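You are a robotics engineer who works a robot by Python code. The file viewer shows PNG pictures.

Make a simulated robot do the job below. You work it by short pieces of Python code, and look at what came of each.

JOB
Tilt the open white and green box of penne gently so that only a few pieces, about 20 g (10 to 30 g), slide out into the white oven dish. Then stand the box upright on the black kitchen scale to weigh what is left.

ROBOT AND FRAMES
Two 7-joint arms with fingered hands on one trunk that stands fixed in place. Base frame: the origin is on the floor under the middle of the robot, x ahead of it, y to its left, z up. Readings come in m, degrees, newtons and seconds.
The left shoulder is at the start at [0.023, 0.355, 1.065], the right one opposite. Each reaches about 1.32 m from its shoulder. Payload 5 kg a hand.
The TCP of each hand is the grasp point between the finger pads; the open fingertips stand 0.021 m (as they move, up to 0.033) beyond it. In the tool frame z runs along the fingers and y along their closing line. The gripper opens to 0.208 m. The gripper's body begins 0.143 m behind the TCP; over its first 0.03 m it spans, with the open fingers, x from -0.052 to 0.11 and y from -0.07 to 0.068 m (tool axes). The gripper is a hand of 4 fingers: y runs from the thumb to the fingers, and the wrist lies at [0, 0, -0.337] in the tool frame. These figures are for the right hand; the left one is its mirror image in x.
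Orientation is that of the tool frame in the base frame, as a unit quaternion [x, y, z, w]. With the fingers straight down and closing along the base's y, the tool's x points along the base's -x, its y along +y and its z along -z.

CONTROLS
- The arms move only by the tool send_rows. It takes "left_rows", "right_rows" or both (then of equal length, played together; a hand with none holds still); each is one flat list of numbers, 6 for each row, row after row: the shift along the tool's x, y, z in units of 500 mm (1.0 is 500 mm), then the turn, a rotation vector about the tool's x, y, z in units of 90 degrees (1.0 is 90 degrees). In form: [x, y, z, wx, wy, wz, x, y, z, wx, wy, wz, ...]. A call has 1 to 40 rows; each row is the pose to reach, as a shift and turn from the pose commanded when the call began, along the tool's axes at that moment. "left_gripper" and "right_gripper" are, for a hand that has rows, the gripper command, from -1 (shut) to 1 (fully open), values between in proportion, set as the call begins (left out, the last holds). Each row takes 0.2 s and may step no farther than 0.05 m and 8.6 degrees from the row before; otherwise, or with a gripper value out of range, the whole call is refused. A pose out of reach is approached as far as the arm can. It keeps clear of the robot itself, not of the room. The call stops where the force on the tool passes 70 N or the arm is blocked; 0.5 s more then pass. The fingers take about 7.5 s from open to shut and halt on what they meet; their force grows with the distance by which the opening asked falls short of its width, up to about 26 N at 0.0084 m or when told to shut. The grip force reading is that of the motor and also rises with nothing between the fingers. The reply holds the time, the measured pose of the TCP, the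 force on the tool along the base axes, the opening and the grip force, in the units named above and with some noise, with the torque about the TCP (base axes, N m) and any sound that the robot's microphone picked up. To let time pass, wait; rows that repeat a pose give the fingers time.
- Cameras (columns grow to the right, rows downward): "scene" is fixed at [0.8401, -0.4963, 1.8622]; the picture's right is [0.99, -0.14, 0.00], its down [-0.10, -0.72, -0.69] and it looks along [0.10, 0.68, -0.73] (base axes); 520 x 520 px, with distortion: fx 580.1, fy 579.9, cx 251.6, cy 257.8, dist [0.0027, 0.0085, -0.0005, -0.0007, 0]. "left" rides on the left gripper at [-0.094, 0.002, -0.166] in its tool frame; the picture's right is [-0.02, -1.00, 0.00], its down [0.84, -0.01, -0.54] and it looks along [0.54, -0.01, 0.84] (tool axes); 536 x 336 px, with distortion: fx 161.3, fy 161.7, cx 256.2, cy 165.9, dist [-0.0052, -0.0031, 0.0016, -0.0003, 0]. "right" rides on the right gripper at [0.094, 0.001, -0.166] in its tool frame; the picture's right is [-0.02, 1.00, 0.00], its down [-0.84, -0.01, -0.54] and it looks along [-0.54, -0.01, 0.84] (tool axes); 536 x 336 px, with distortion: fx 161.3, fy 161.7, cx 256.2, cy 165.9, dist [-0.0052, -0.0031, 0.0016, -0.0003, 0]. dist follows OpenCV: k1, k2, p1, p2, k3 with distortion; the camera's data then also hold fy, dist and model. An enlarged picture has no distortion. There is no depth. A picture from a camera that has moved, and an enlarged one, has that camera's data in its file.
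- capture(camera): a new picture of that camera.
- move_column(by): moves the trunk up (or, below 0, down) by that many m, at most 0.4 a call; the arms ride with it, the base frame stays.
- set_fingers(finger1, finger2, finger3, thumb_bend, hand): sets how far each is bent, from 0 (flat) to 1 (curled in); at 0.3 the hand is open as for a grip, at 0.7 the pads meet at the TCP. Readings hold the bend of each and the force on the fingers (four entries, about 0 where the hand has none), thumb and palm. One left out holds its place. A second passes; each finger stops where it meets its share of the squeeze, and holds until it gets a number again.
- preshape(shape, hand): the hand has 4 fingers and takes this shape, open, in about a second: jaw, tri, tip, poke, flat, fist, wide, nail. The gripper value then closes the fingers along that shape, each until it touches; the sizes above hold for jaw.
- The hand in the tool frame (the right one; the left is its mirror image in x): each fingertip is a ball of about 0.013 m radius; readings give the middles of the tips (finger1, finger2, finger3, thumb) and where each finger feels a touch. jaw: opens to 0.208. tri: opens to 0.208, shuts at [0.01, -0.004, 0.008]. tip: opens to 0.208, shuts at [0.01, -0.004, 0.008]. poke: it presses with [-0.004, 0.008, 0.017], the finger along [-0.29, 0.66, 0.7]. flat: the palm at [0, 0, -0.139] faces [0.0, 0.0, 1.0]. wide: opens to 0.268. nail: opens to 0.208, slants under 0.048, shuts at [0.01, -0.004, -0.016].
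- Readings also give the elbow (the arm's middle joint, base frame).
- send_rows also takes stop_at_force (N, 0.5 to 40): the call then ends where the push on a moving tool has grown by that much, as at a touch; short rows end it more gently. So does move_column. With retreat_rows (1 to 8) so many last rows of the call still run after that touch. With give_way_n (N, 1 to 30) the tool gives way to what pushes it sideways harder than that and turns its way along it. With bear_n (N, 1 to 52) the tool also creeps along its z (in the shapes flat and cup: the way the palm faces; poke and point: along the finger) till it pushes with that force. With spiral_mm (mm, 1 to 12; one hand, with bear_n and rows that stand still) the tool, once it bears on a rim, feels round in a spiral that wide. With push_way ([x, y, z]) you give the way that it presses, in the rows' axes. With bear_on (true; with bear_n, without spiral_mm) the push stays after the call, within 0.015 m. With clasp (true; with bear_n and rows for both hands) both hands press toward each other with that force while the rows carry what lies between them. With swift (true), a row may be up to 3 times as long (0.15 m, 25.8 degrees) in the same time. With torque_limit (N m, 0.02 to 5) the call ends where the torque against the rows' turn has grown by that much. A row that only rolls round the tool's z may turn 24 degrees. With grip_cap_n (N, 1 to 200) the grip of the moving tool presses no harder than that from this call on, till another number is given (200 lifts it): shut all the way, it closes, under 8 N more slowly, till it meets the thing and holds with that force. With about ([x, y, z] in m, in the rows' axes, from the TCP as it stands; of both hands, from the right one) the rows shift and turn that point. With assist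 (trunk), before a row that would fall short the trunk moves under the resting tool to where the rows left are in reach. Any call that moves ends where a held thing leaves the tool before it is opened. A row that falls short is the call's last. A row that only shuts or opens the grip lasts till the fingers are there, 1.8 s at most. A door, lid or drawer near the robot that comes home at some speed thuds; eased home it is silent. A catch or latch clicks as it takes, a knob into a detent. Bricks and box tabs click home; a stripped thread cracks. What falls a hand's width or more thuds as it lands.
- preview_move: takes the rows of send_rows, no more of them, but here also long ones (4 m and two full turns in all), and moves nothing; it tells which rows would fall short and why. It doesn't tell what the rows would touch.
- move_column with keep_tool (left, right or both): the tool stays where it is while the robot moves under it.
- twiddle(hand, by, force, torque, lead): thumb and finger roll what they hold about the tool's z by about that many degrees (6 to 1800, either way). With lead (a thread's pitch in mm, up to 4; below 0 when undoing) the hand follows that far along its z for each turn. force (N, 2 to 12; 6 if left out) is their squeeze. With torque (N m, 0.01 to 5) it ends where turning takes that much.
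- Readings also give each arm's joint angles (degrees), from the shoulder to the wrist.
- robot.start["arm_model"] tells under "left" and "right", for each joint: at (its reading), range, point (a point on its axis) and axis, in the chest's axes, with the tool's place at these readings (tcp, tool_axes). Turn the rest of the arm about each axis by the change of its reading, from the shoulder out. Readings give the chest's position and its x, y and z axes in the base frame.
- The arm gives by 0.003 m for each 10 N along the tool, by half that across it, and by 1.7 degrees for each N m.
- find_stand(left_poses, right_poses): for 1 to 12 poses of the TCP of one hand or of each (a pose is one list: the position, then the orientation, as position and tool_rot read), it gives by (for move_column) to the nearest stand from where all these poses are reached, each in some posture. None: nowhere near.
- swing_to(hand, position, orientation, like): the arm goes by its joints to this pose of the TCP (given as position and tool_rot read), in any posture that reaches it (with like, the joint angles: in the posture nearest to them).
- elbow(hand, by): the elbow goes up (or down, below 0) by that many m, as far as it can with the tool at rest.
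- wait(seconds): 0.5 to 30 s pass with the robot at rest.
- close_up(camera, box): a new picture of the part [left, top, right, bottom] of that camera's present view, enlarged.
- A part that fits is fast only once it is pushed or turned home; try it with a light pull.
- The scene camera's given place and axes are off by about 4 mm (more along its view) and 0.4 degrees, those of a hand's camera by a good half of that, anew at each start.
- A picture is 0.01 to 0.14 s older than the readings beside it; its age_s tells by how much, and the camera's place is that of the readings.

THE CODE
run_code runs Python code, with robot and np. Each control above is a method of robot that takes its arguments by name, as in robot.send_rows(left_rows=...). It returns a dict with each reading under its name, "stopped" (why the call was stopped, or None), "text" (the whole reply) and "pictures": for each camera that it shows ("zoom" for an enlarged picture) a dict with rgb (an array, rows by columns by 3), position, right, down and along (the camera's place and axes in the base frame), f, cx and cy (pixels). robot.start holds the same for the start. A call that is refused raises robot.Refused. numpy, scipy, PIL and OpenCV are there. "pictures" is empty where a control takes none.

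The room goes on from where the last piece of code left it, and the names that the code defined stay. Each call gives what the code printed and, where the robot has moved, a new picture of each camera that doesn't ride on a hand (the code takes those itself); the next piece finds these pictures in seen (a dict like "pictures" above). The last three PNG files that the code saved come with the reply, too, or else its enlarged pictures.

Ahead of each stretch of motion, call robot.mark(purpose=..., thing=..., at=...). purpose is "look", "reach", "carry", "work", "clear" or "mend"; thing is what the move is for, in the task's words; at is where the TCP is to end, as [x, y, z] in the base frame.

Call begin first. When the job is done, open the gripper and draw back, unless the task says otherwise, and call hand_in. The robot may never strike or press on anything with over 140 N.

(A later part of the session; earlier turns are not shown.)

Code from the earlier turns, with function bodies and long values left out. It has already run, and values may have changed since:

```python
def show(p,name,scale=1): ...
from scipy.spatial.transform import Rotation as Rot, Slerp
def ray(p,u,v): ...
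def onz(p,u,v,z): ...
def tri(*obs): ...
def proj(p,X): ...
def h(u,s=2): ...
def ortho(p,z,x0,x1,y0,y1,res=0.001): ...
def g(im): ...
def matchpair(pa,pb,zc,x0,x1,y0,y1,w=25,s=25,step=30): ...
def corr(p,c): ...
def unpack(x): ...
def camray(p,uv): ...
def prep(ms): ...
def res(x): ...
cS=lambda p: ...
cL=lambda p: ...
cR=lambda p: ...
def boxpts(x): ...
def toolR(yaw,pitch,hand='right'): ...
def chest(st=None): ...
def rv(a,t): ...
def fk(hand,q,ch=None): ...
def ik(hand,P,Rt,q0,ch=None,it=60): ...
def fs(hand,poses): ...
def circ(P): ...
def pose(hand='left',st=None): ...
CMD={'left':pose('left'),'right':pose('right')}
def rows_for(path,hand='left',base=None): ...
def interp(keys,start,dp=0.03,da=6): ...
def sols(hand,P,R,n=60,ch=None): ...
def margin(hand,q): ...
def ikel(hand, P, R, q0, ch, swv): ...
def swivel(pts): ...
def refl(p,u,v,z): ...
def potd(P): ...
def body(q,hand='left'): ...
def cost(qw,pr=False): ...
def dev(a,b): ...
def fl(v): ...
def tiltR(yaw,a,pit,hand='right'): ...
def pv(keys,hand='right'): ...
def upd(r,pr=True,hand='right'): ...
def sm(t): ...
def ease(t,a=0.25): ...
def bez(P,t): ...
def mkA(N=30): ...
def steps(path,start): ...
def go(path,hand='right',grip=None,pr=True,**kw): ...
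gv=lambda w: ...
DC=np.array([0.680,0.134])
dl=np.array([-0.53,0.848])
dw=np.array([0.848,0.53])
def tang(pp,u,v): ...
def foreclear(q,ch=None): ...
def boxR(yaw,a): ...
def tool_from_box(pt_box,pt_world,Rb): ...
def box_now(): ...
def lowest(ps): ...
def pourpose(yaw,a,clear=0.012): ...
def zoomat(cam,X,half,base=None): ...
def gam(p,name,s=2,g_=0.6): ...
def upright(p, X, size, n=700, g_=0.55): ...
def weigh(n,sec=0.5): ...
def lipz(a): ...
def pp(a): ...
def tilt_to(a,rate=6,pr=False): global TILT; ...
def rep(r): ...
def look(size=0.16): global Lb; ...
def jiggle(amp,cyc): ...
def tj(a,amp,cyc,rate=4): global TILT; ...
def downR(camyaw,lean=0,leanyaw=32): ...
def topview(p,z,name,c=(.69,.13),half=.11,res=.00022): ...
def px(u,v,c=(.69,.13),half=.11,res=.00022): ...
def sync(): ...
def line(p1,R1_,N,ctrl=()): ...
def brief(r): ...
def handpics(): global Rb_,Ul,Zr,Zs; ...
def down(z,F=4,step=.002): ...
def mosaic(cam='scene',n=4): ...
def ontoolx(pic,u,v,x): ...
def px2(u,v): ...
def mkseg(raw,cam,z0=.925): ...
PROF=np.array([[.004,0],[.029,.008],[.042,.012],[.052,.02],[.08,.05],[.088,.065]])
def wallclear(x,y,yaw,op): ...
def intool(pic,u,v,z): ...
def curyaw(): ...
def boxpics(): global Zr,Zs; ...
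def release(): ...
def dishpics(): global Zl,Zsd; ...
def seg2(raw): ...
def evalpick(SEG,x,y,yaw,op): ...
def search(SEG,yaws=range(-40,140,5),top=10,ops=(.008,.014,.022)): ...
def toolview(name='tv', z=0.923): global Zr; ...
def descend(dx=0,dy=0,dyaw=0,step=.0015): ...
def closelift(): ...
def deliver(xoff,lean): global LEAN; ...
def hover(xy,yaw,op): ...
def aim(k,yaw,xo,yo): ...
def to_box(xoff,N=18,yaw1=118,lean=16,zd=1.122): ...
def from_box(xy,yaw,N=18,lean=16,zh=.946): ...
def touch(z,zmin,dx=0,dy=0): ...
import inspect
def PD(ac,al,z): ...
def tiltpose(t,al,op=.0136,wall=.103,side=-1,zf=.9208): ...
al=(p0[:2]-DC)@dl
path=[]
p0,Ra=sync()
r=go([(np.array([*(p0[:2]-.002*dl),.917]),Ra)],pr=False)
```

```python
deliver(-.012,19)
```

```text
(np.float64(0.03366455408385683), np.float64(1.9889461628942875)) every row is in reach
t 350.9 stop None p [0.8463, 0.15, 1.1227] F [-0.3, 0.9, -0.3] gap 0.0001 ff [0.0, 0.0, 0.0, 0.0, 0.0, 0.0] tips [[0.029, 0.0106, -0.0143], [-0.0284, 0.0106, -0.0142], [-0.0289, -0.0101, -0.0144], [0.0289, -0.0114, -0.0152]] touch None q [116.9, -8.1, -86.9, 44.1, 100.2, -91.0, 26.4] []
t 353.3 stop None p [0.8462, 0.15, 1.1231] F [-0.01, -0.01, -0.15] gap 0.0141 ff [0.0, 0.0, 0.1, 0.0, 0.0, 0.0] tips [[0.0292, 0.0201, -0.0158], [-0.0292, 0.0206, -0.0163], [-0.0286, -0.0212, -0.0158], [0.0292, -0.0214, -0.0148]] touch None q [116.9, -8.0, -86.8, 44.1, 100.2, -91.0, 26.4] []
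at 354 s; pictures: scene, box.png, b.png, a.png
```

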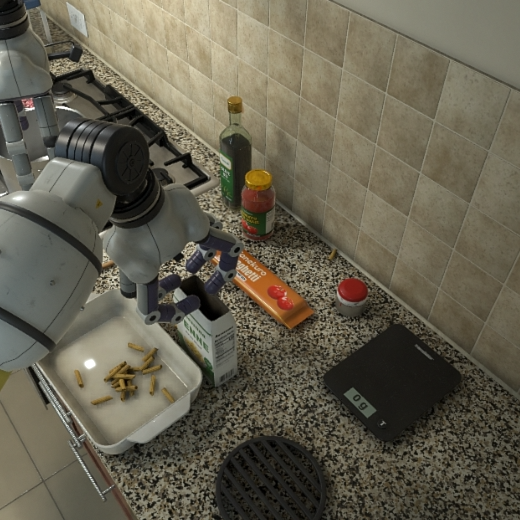

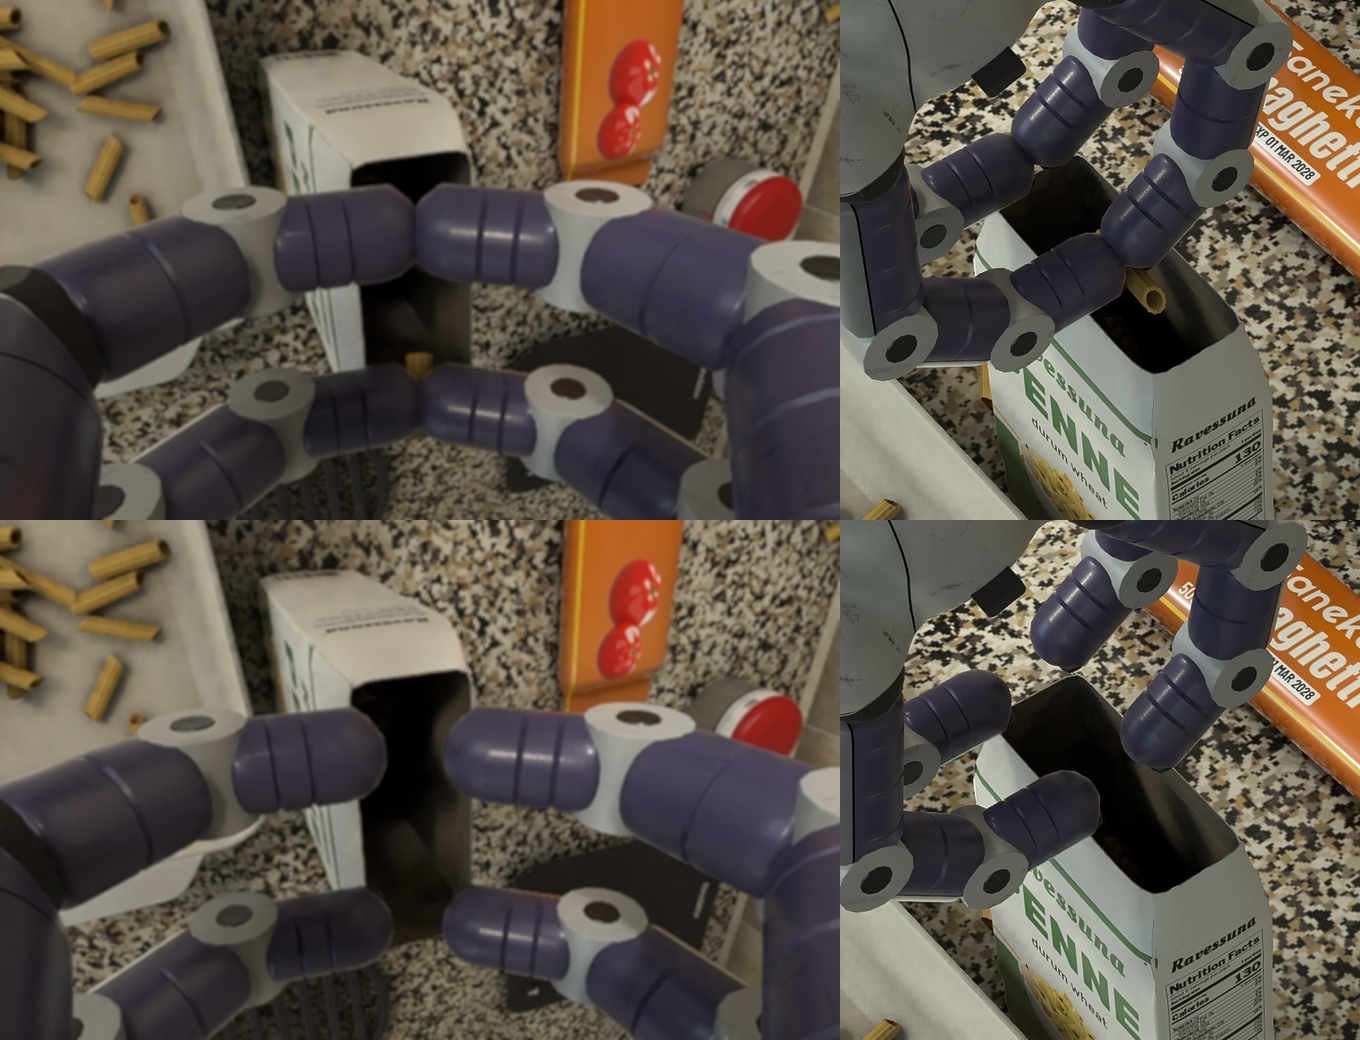

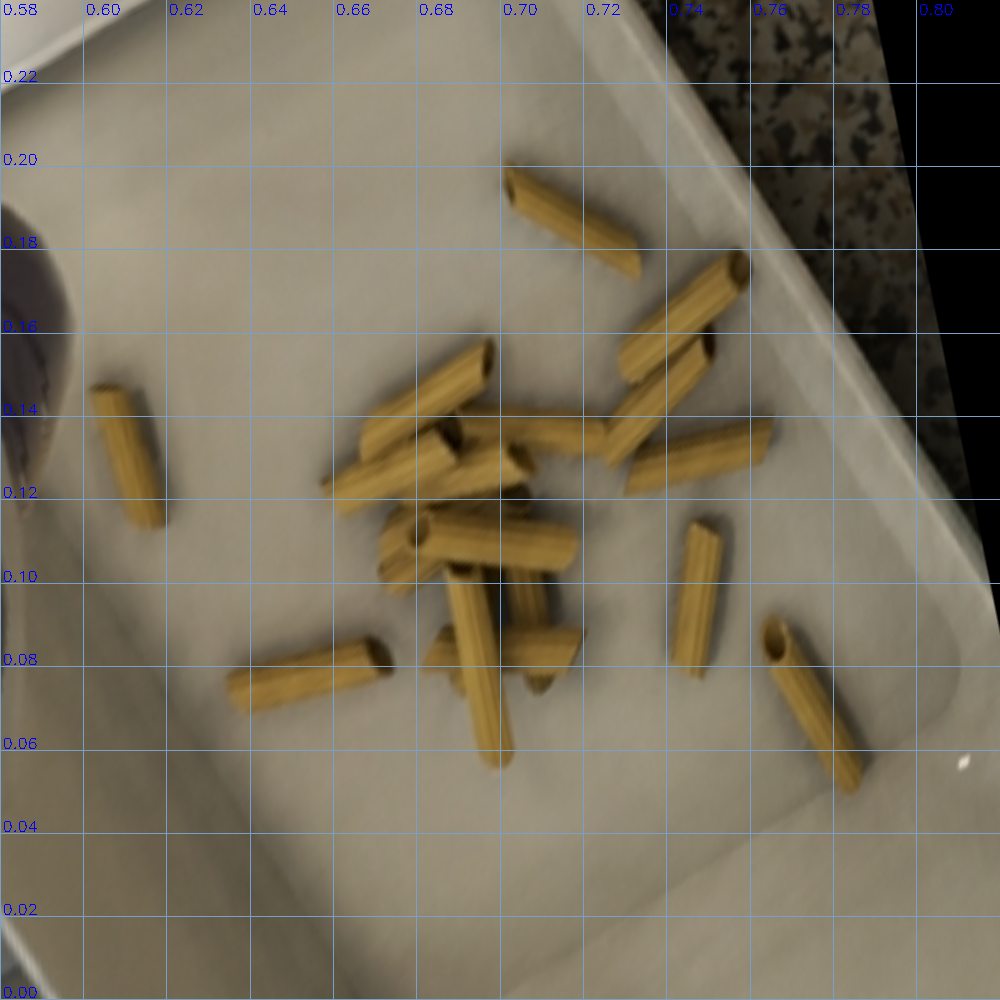

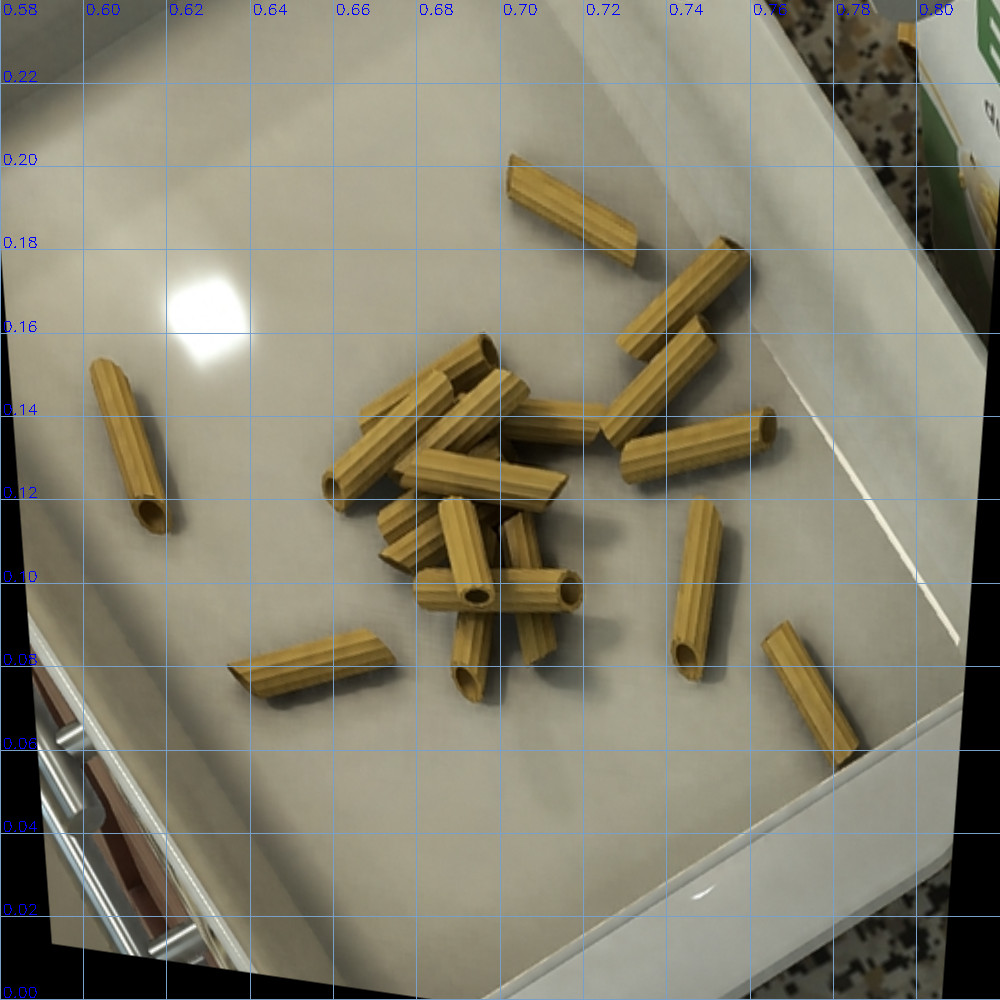

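```python
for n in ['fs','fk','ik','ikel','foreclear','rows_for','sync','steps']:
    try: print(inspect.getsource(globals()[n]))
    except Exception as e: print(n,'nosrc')
WS=np.array([1.165,.385,.925]);NS=np.array([.82,.26,.915])
def fst(hand,P,R): return robot.find_stand(**{hand+'_poses':[[*map(float,P),*map(float,R.as_quat())]]})['text'].split('\n')[0]
for pitch in(0,10,20,30):
    print('R',pitch,fst('right',WS,toolR(33,pitch,'right')),fst('right',WS-[.04,.026,0],toolR(33,pitch,'right')))
for pitch in(30,45,55,65,75,90):
    print('L',pitch,fst('left',WS,toolR(10,pitch,'left')))
for lean in(0,5,10,15,20):
    print('near',lean,fst('right',NS,downR(80,lean,38)))
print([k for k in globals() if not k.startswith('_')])
```

```text
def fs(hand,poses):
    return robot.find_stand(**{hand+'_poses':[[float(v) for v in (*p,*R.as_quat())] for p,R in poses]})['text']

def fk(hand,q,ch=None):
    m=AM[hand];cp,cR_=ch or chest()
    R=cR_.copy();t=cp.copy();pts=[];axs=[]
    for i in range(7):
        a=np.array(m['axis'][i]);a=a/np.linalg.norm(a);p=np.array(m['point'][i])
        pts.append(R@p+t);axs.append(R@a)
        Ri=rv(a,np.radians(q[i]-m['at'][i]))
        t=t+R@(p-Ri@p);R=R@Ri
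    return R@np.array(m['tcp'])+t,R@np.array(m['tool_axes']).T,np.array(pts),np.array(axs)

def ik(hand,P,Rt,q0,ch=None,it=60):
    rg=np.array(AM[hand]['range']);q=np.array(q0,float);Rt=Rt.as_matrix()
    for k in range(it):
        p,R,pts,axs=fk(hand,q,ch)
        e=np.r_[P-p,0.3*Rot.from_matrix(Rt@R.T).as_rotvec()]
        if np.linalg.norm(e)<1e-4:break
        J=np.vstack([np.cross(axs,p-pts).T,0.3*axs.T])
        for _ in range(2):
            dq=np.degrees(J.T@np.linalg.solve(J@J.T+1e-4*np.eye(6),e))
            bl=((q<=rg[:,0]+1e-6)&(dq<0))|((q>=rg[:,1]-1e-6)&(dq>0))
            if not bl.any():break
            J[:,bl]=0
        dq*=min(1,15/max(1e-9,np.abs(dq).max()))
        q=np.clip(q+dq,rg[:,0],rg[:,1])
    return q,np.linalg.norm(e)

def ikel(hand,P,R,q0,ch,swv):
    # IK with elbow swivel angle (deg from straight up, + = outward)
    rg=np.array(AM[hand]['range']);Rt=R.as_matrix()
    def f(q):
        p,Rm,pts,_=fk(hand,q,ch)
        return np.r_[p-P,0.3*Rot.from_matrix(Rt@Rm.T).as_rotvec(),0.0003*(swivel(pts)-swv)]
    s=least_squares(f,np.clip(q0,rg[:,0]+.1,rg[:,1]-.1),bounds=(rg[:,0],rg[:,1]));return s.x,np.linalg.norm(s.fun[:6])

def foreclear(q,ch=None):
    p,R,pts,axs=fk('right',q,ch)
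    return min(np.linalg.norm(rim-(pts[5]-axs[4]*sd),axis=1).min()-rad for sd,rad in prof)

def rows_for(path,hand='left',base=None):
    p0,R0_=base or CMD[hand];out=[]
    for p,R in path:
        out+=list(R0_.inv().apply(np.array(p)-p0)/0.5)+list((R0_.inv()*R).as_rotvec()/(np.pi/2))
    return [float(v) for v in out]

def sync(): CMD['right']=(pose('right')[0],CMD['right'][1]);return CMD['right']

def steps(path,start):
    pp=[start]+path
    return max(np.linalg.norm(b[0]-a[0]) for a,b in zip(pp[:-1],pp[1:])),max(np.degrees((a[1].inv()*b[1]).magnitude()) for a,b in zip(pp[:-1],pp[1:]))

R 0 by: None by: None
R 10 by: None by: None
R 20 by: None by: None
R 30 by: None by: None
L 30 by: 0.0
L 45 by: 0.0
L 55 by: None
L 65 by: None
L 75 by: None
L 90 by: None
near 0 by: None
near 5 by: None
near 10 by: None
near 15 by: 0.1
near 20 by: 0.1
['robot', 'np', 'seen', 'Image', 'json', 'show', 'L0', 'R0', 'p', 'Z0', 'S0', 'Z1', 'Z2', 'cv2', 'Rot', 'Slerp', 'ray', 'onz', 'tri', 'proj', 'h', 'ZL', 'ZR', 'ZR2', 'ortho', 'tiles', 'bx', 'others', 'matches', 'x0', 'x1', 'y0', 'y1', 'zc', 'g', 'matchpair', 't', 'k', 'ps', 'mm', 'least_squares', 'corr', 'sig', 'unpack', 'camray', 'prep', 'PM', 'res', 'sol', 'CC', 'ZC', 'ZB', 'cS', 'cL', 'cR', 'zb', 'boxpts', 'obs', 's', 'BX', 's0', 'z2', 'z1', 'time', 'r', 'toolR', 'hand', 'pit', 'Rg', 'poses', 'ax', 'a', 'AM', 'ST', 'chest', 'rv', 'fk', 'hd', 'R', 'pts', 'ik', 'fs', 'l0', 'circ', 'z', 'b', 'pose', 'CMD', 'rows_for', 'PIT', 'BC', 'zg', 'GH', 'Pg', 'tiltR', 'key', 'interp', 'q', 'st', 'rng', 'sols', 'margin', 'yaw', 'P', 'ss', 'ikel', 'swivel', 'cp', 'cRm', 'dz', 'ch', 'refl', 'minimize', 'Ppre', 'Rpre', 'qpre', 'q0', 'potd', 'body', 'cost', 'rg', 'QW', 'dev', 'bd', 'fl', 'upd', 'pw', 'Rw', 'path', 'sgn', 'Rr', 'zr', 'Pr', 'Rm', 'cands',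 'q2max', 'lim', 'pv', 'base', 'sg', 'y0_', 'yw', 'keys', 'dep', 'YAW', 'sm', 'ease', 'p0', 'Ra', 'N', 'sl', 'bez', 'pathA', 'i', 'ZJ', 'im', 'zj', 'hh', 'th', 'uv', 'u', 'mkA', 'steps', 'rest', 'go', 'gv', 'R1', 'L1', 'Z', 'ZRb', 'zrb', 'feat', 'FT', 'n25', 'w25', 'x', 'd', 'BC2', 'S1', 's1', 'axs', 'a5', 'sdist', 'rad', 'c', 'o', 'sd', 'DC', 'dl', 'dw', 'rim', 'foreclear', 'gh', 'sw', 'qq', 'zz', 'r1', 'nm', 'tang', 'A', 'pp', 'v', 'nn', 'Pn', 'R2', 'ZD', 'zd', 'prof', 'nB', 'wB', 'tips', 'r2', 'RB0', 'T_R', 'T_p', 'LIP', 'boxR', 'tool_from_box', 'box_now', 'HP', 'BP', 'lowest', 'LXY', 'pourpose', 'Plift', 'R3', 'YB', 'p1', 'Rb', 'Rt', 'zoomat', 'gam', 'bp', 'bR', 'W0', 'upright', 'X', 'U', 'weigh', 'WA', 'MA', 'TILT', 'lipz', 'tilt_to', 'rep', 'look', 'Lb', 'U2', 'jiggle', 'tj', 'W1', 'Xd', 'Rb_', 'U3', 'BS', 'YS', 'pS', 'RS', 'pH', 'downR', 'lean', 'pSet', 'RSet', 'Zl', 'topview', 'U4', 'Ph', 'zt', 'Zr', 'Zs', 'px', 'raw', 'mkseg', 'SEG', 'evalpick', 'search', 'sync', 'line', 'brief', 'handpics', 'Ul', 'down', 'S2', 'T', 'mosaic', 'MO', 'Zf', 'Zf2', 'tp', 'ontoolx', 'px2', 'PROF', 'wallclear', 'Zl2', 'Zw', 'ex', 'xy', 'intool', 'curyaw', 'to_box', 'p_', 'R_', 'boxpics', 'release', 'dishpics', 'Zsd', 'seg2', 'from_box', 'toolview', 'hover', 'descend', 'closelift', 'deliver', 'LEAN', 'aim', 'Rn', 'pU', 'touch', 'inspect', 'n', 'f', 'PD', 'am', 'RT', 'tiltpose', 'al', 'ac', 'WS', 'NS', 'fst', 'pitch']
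at 354 s; pictures: scene
```

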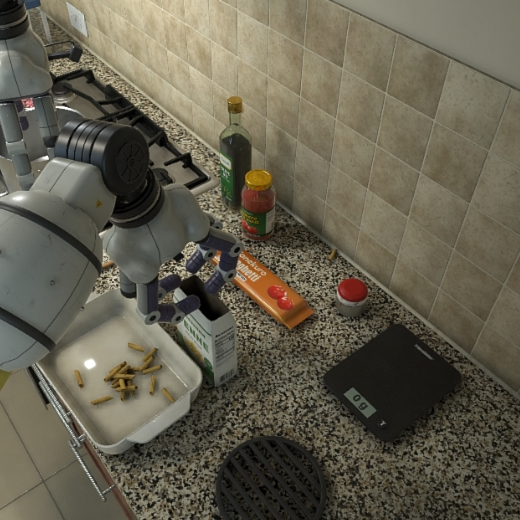

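```python
def ballpose(b,hb,t,al,yb=.0104,zb=.0143,yaw=122):
    a=np.radians(t)
    return PD(b+yb*np.cos(a)-zb*np.sin(a),al,.9208+hb+.013-yb*np.sin(a)-zb*np.cos(a)),downR(yaw,-t,32)
P1,R1_=ballpose(-.0595,.022,19,.065)
p0,Ra=sync();sl=Slerp([0,1],Rot.concatenate([Ra,R1_]));N=18
path=[(bez([p0,p0+[-.04,-.01,.03],np.array([.68,.165,1.15]),np.array([.62,.17,1.10]),P1],min(1,ease(k/N))),sl(min(1,ease(k/N)))) for k in range(1,N+1)]
t=pv(path);print(t,steps(path,CMD['right']),P1);assert t.startswith('every')
robot.mark(purpose='mend',thing='surplus penne',at=fl(P1))
r=go(path,pr=False,grip=gv(.0005),grip_cap_n=2);brief(r);toolview();handpics()
```

```text
every row is in reach (np.float64(0.03402629967332437), np.float64(2.829793594382167)) [0.5995 0.1603 0.9389]
t 357.7 stop None p [0.5994, 0.1608, 0.9384] F [0.4, 0.4, -0.2] gap 0.0001 ff [0.0, 0.1, 0.0, 0.0, 0.1, 0.0] tips [[0.0291, 0.0112, -0.0157], [-0.0291, 0.0107, -0.016], [-0.0292, -0.0112, -0.0155], [0.0294, -0.0123, -0.0156]] touch None q [109.9, -13.3, -95.3, 55.2, 122.2, -108.0, 38.4] []
at 358 s; pictures: scene, tv.png, R1.png, a.png
```

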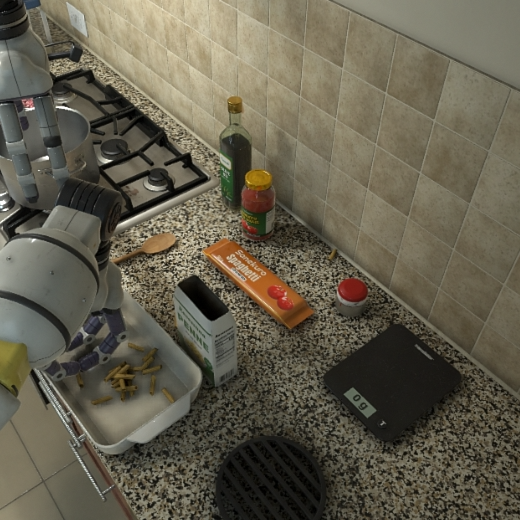

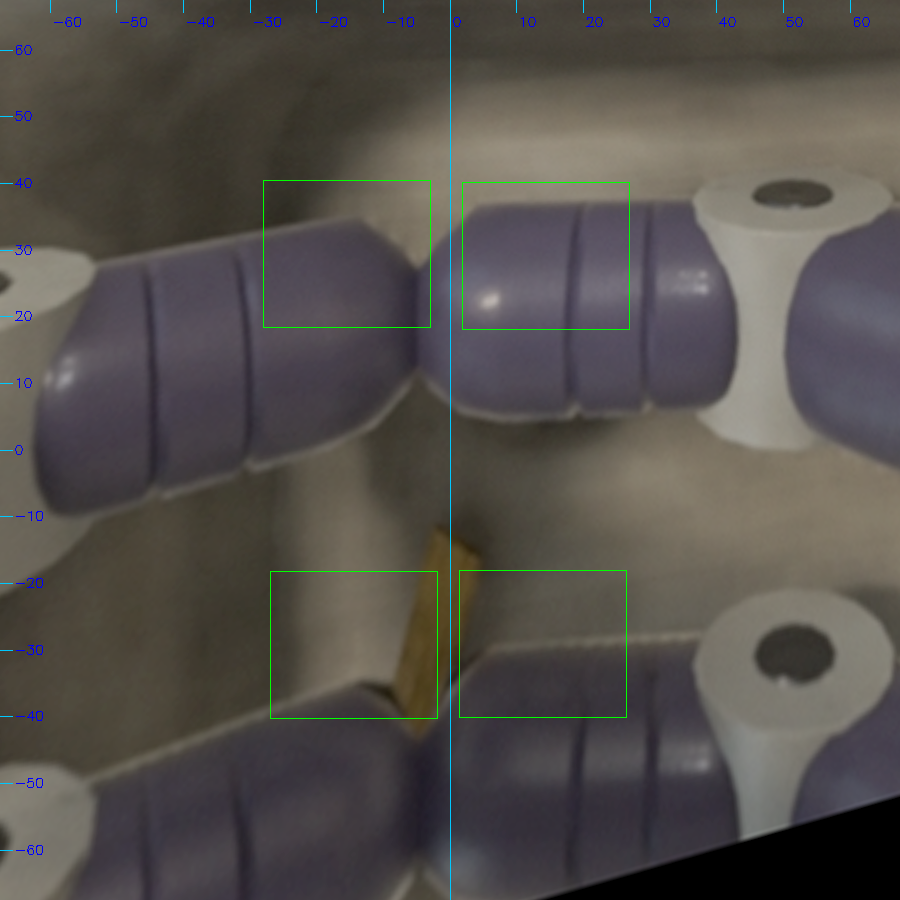

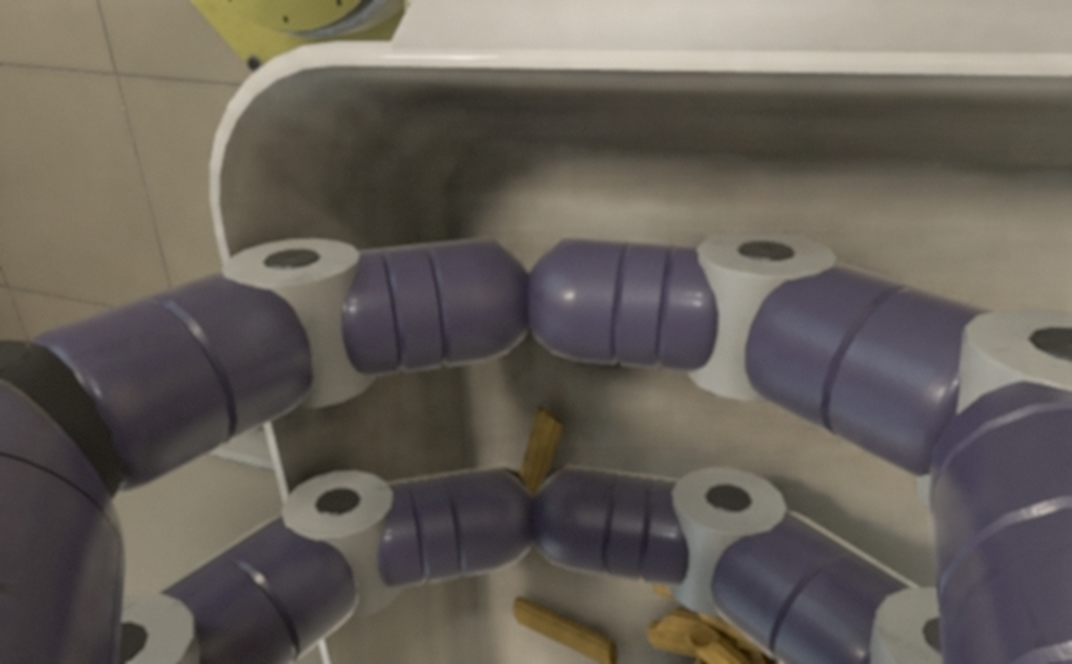

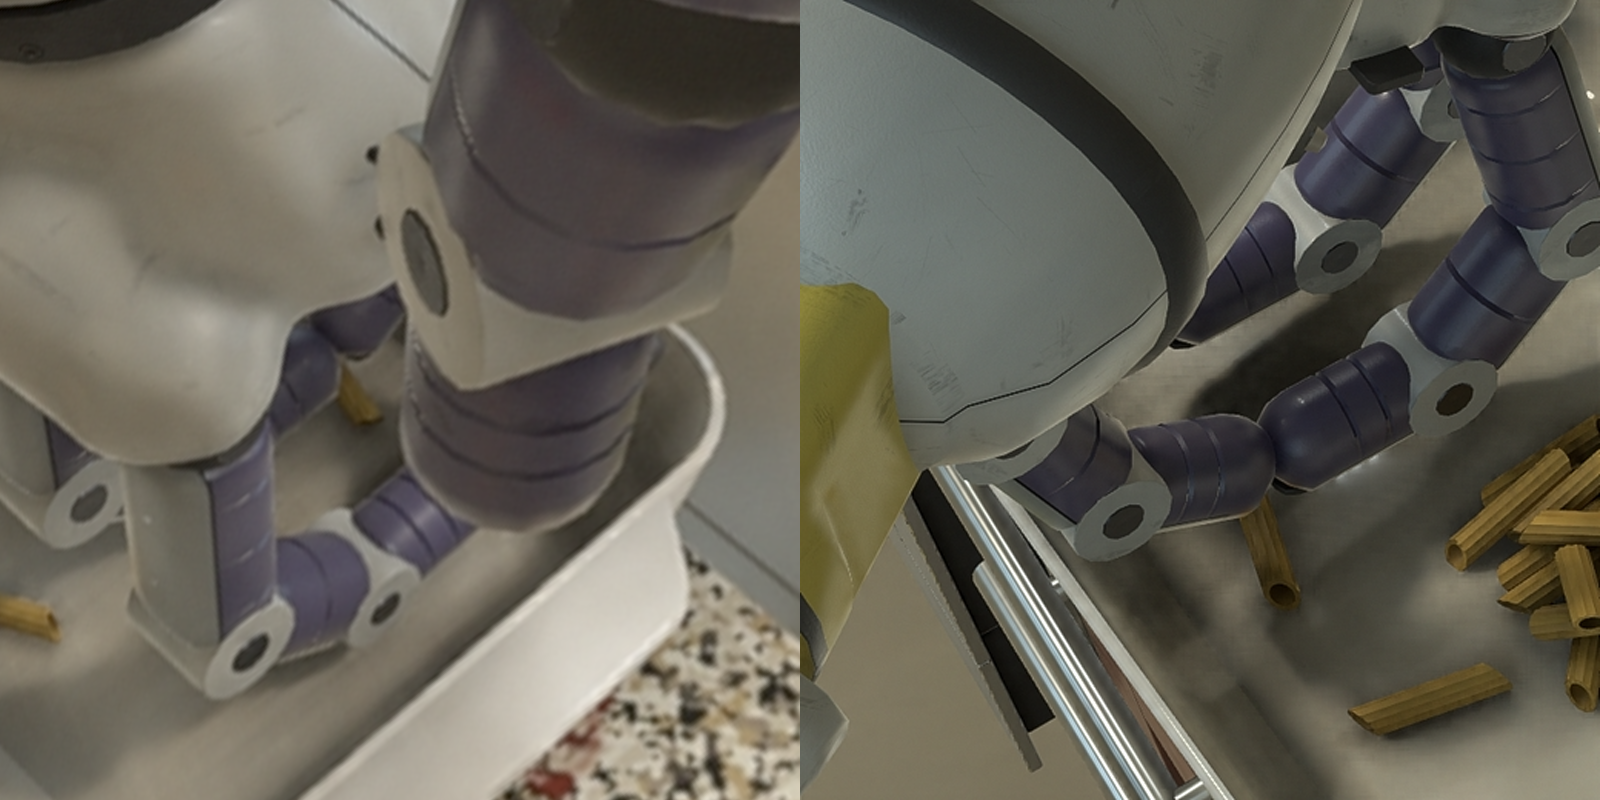

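```python
K=np.array([(-.0595,16,19,.064),(-.0595,9.6,19,.063),(-.056,8,17,.063),(-.0525,7,15,.062),(-.0485,6.8,13.5,.061),(-.045,6.3,12,.060),(-.041,5.7,11,.060),(-.037,4.9,10,.060),(-.033,3.7,9,.060),(-.029,2.7,7,.060)])
path=[]
for u in np.arange(0,len(K)-1+.01,.5):
    b,hb,t,al=[np.interp(u,np.arange(len(K)),K[:,i]) for i in range(4)];path.append(ballpose(b,hb/1000,t,al,.0112,.0155))
sync();r=go(path,pr=False,stop_at_force=8);brief(r);toolview();handpics()
```

```text
t 362.0 stop None p [0.6319, 0.1746, 0.9214] F [0.9, -0.1, 0.6] gap 0.0001 ff [0.0, 0.0, 0.0, 0.0, 0.1, 0.0] tips [[0.0291, 0.0112, -0.0157], [-0.0291, 0.0107, -0.016], [-0.0284, -0.0105, -0.0161], [0.0294, -0.0123, -0.0156]] touch None q [110.6, -8.9, -95.4, 64.2, 116.1, -96.6, 40.8] []
at 362 s; pictures: scene, tv.png, R1.png, a.png
```

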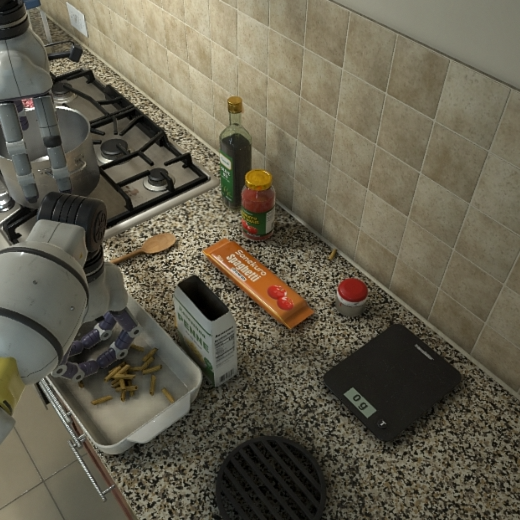

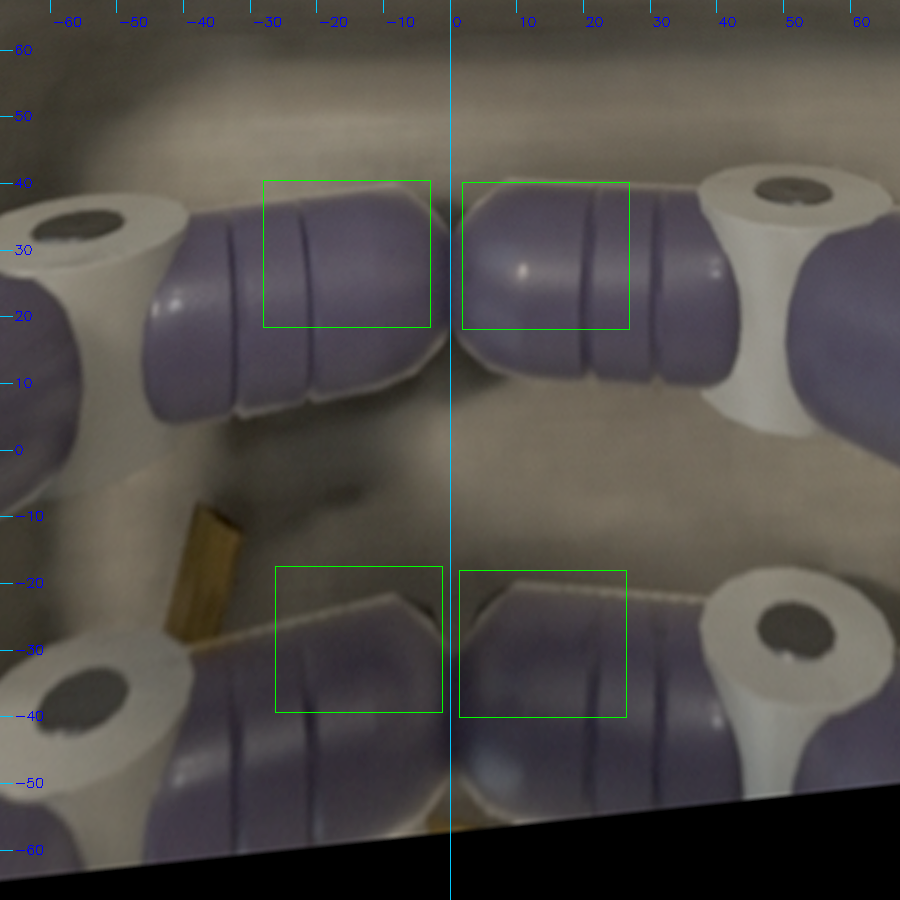

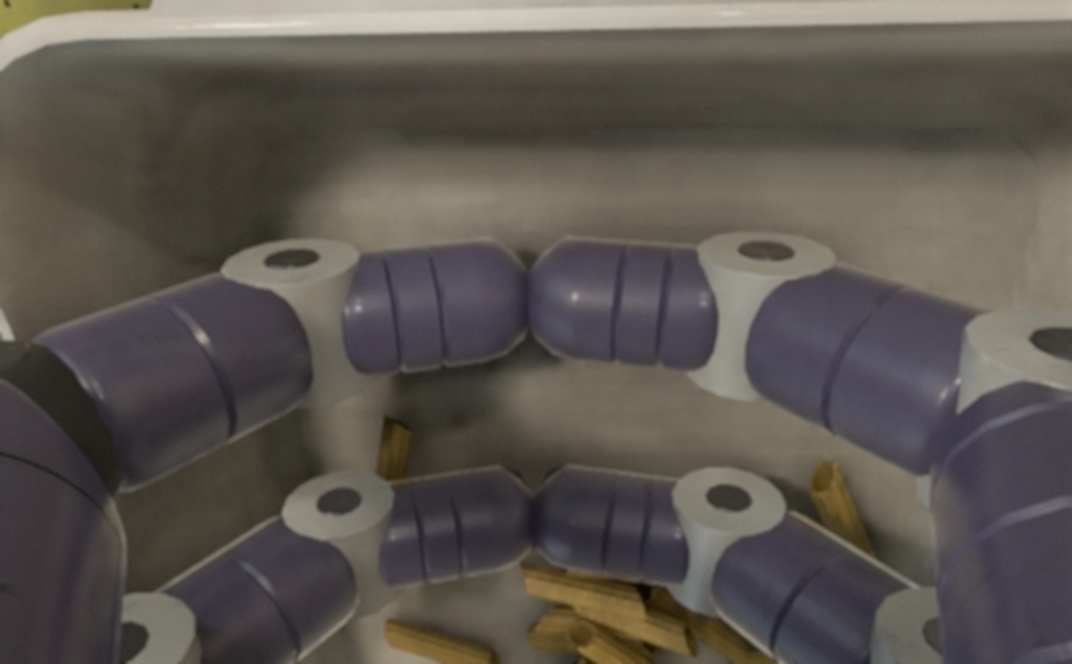

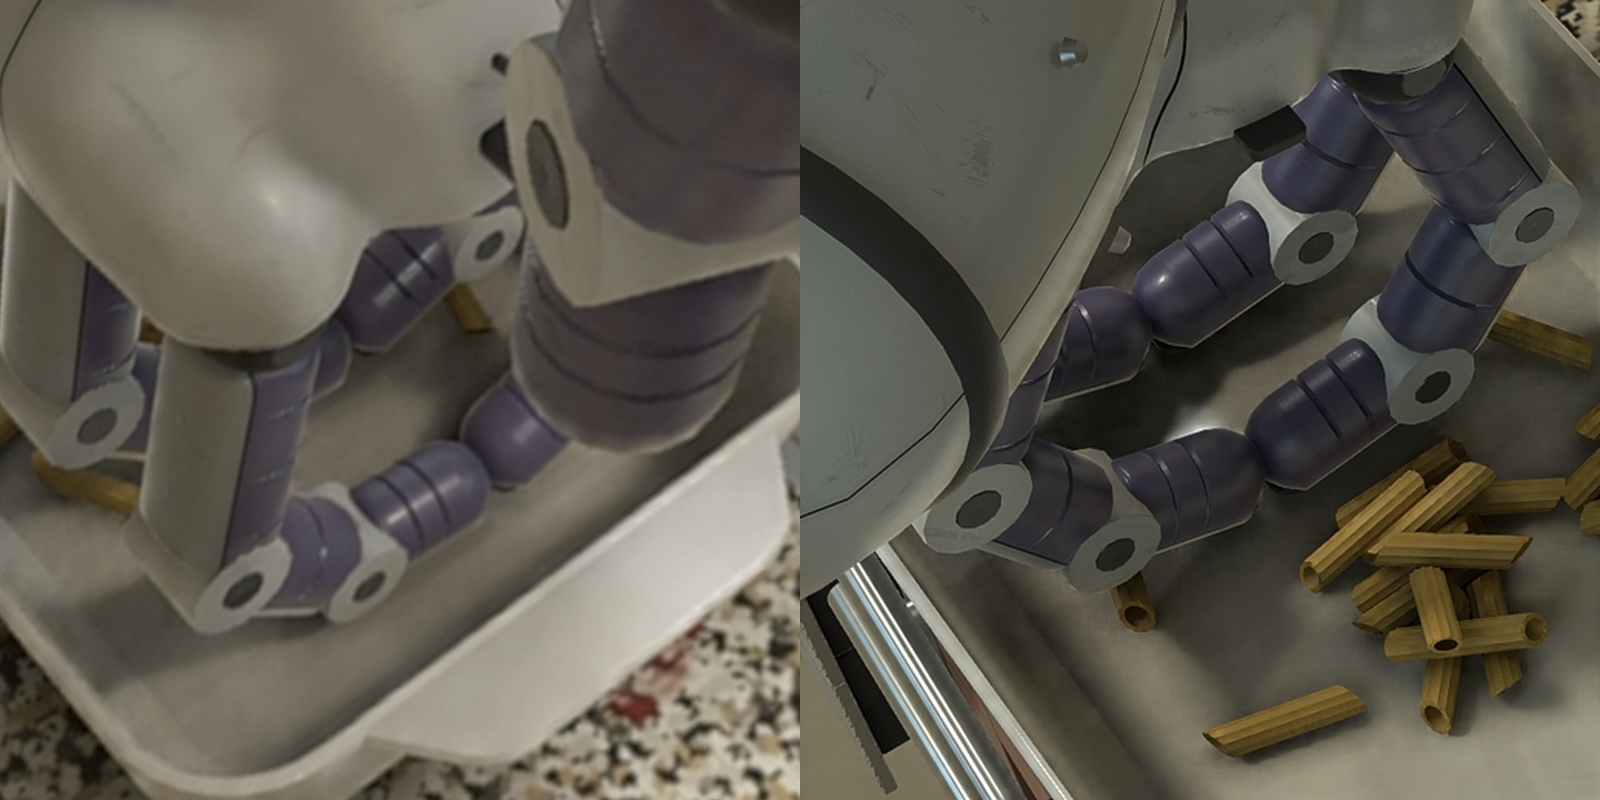

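```python
P1,R1_=ballpose(-.060,.011,20,.064,.0112,.0155)
path=line(P1,R1_,9,ctrl=[pose('right')[0]+[0,0,.018],P1+[0,0,.014]])
r=go(path,pr=False);brief(r)
for k in range(4):
    p0,Ra=CMD['right'];sync();r=go([(p0+[0,0,-.0015],Ra)]*3,pr=False);brief(r)
    if r['right_mean force'][2]>.7 or r.get('right_touch'):break
print(CMD['right'][0],(np.array(r['right_position'][:2])-DC)@dw);toolview();handpics()
```

```text
t 364.2 stop None p [0.5994, 0.1604, 0.9271] F [5.6, 4.4, 2.6] gap 0.0001 ff [0.0, 1.2, 4.8, 0.1, 0.9, 0.1] tips [[0.0291, 0.0112, -0.0157], [-0.0287, 0.0116, -0.0165], [-0.0292, -0.0099, -0.0165], [0.0294, -0.0123, -0.0156]] touch [None, [-0.0296, 0.0512, -0.0111], [-0.0304, -0.063, -0.0259], [0.0293, -0.0644, -0.0265]] q [109.0, -13.9, -96.2, 53.9, 122.9, -108.5, 37.5] []
t 364.8 stop None p [0.5996, 0.1603, 0.9268] F [2.2, 4.57, 7.19] gap 0.0001 ff [1.4, 2.3, 5.6, 0.1, 0.7, 0.1] tips [[0.0291, 0.0112, -0.0157], [-0.0287, 0.0108, -0.0158], [-0.0292, -0.0099, -0.0165], [0.029, -0.0114, -0.0153]] touch [[0.0287, 0.05, -0.0115], [-0.0285, 0.05, -0.0104], [-0.0297, -0.0633, -0.0259], [0.0292, -0.0644, -0.0255]] q [109.0, -14.0, -96.3, 53.8, 122.8, -108.6, 37.4] []
[0.5996 0.1592 0.9249] -0.05424020000000003
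at 365 s; pictures: scene, tv.png, R1.png, a.png
```

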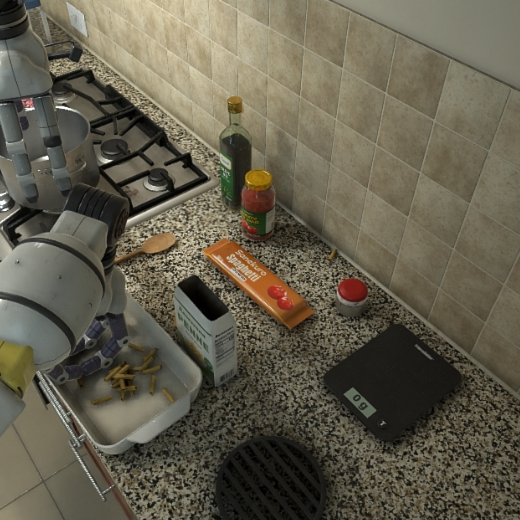

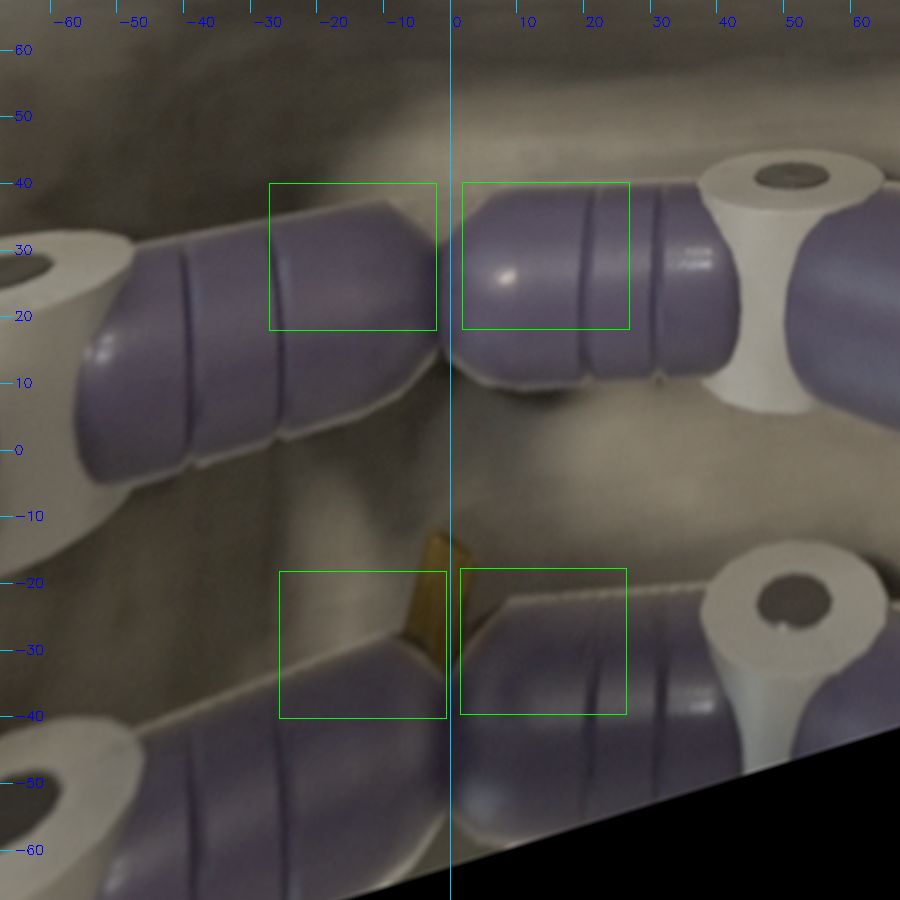

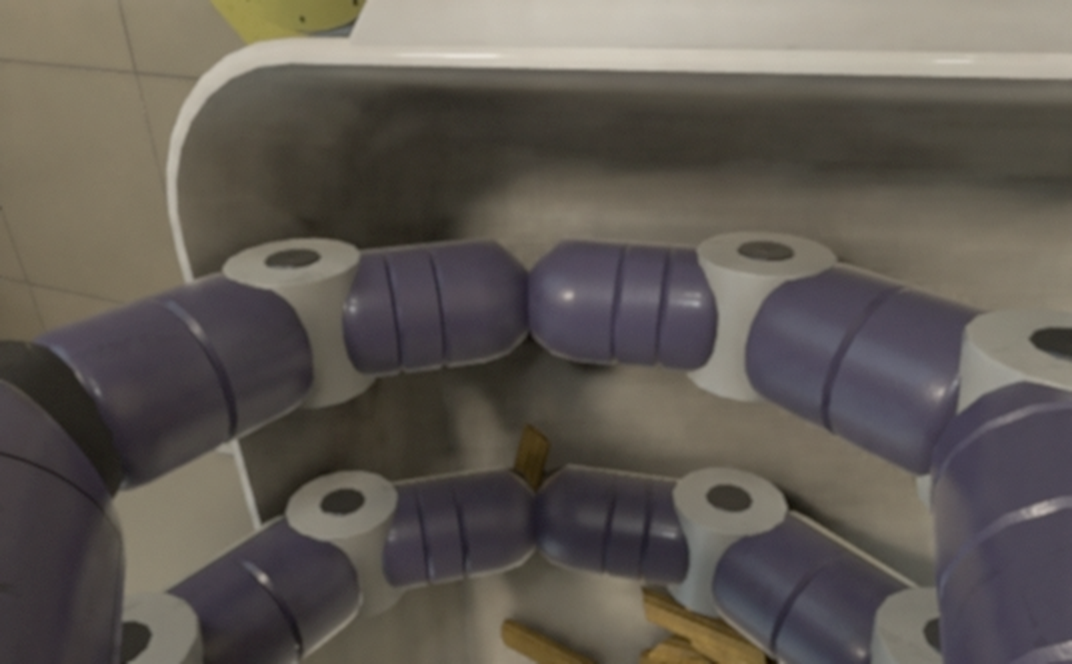

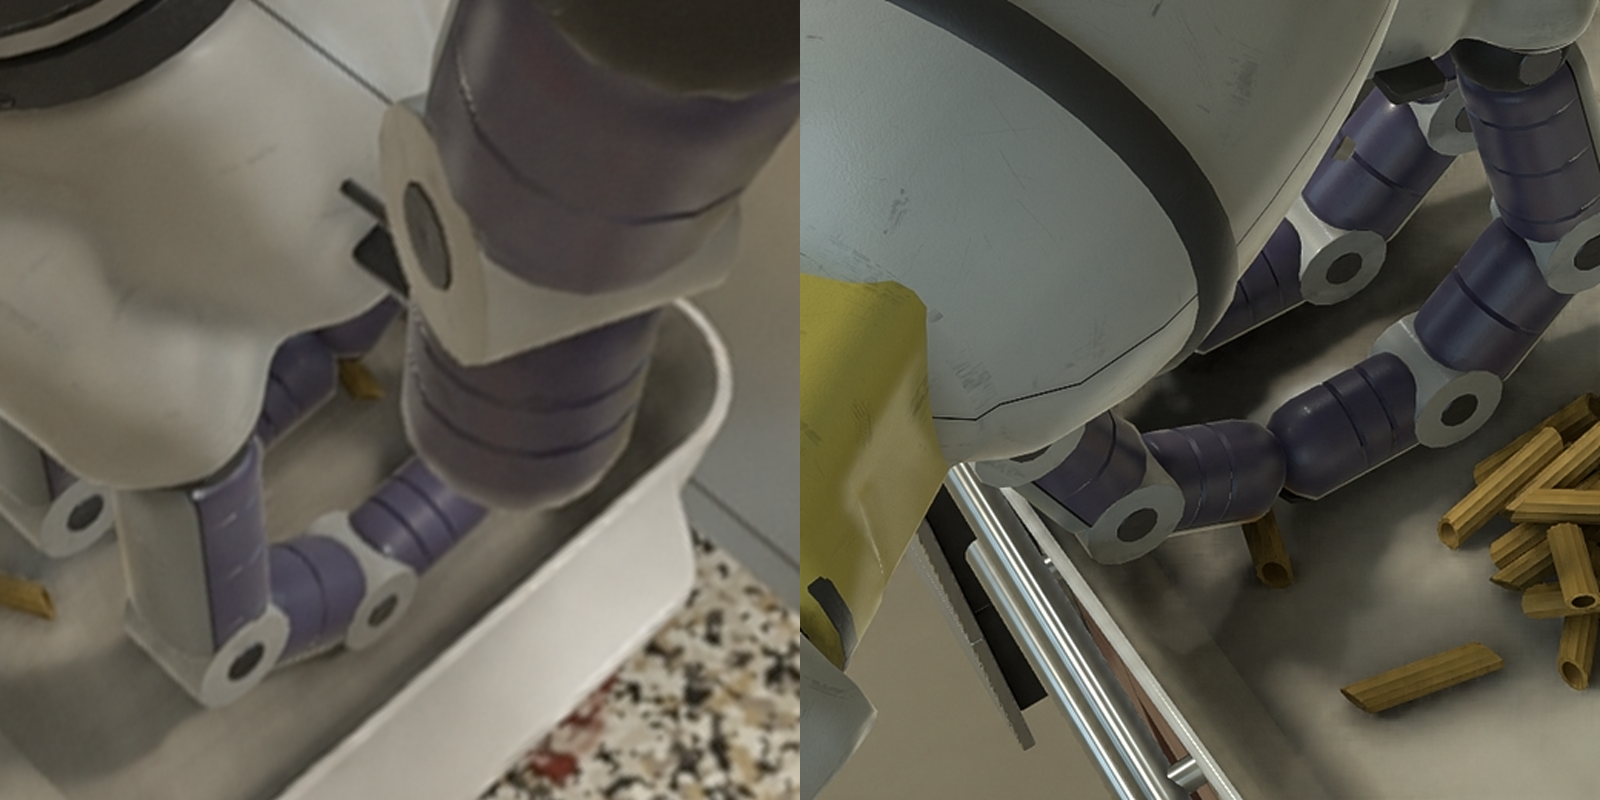

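```python
def limit(t,ex=0.,zmin=0):
    a=np.radians(t);c_,s_=np.cos(a),np.sin(a)
    z=max(.9203+(.05+ex)*s_-.011*c_,.9208+.0118+(.011+ex)*s_-.0158*c_,zmin);dz=.9733-z
    x=(.0635+ex+.53*(dz*c_-.026)-dz*s_)/(c_+.53*s_)
    return -.105+x,z
path=[]
for t in(19,17.5,16,14.5,13.5,12.5):
    ac,z=limit(t);path.append((PD(ac+.001,.064,z-.0005),downR(122,-t,32)));print(t,ac,z)
for ac,z,t in((-.041,.9198,11.5),(-.0375,.9195,10.5),(-.034,.919,9.5),(-.030,.9186,8),(-.026,.918,6.5),(-.022,.9175,5),(-.018,.917,3.5),(-.014,.9168,2)):
    path.append((PD(ac,.064-(ac+.041)*.15,z),downR(122,-t,32)))
sync();r=go(path,pr=False);brief(r);print((np.array(r['right_position'][:2])-DC)@dw);toolview();handpics()
```

```text
19 -0.0531314674941486 0.9261777033912654
17.5 -0.051417705846963174 0.9248444035169832
16 -0.0495857580861186 0.9235079891355285
14.5 -0.0476315798516975 0.922169376158563
13.5 -0.04625873282810684 0.9212761990684208
12.5 -0.044828218405092324 0.9203827246185858
t 368.0 stop None p [0.6364, 0.1755, 0.9173] F [-1.2, -0.7, 6.4] gap 0.0001 ff [0.0, 0.0, 0.0, 0.0, 0.0, 0.0] tips [[0.0289, 0.0096, -0.0162], [-0.0287, 0.0108, -0.0158], [-0.0287, -0.0116, -0.0156], [0.029, -0.0121, -0.0154]] touch None q [111.6, -6.2, -95.7, 70.4, 113.5, -91.4, 43.6] []
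-0.014977800000000078
at 371 s; pictures: scene, tv.png, R1.png, a.png
```

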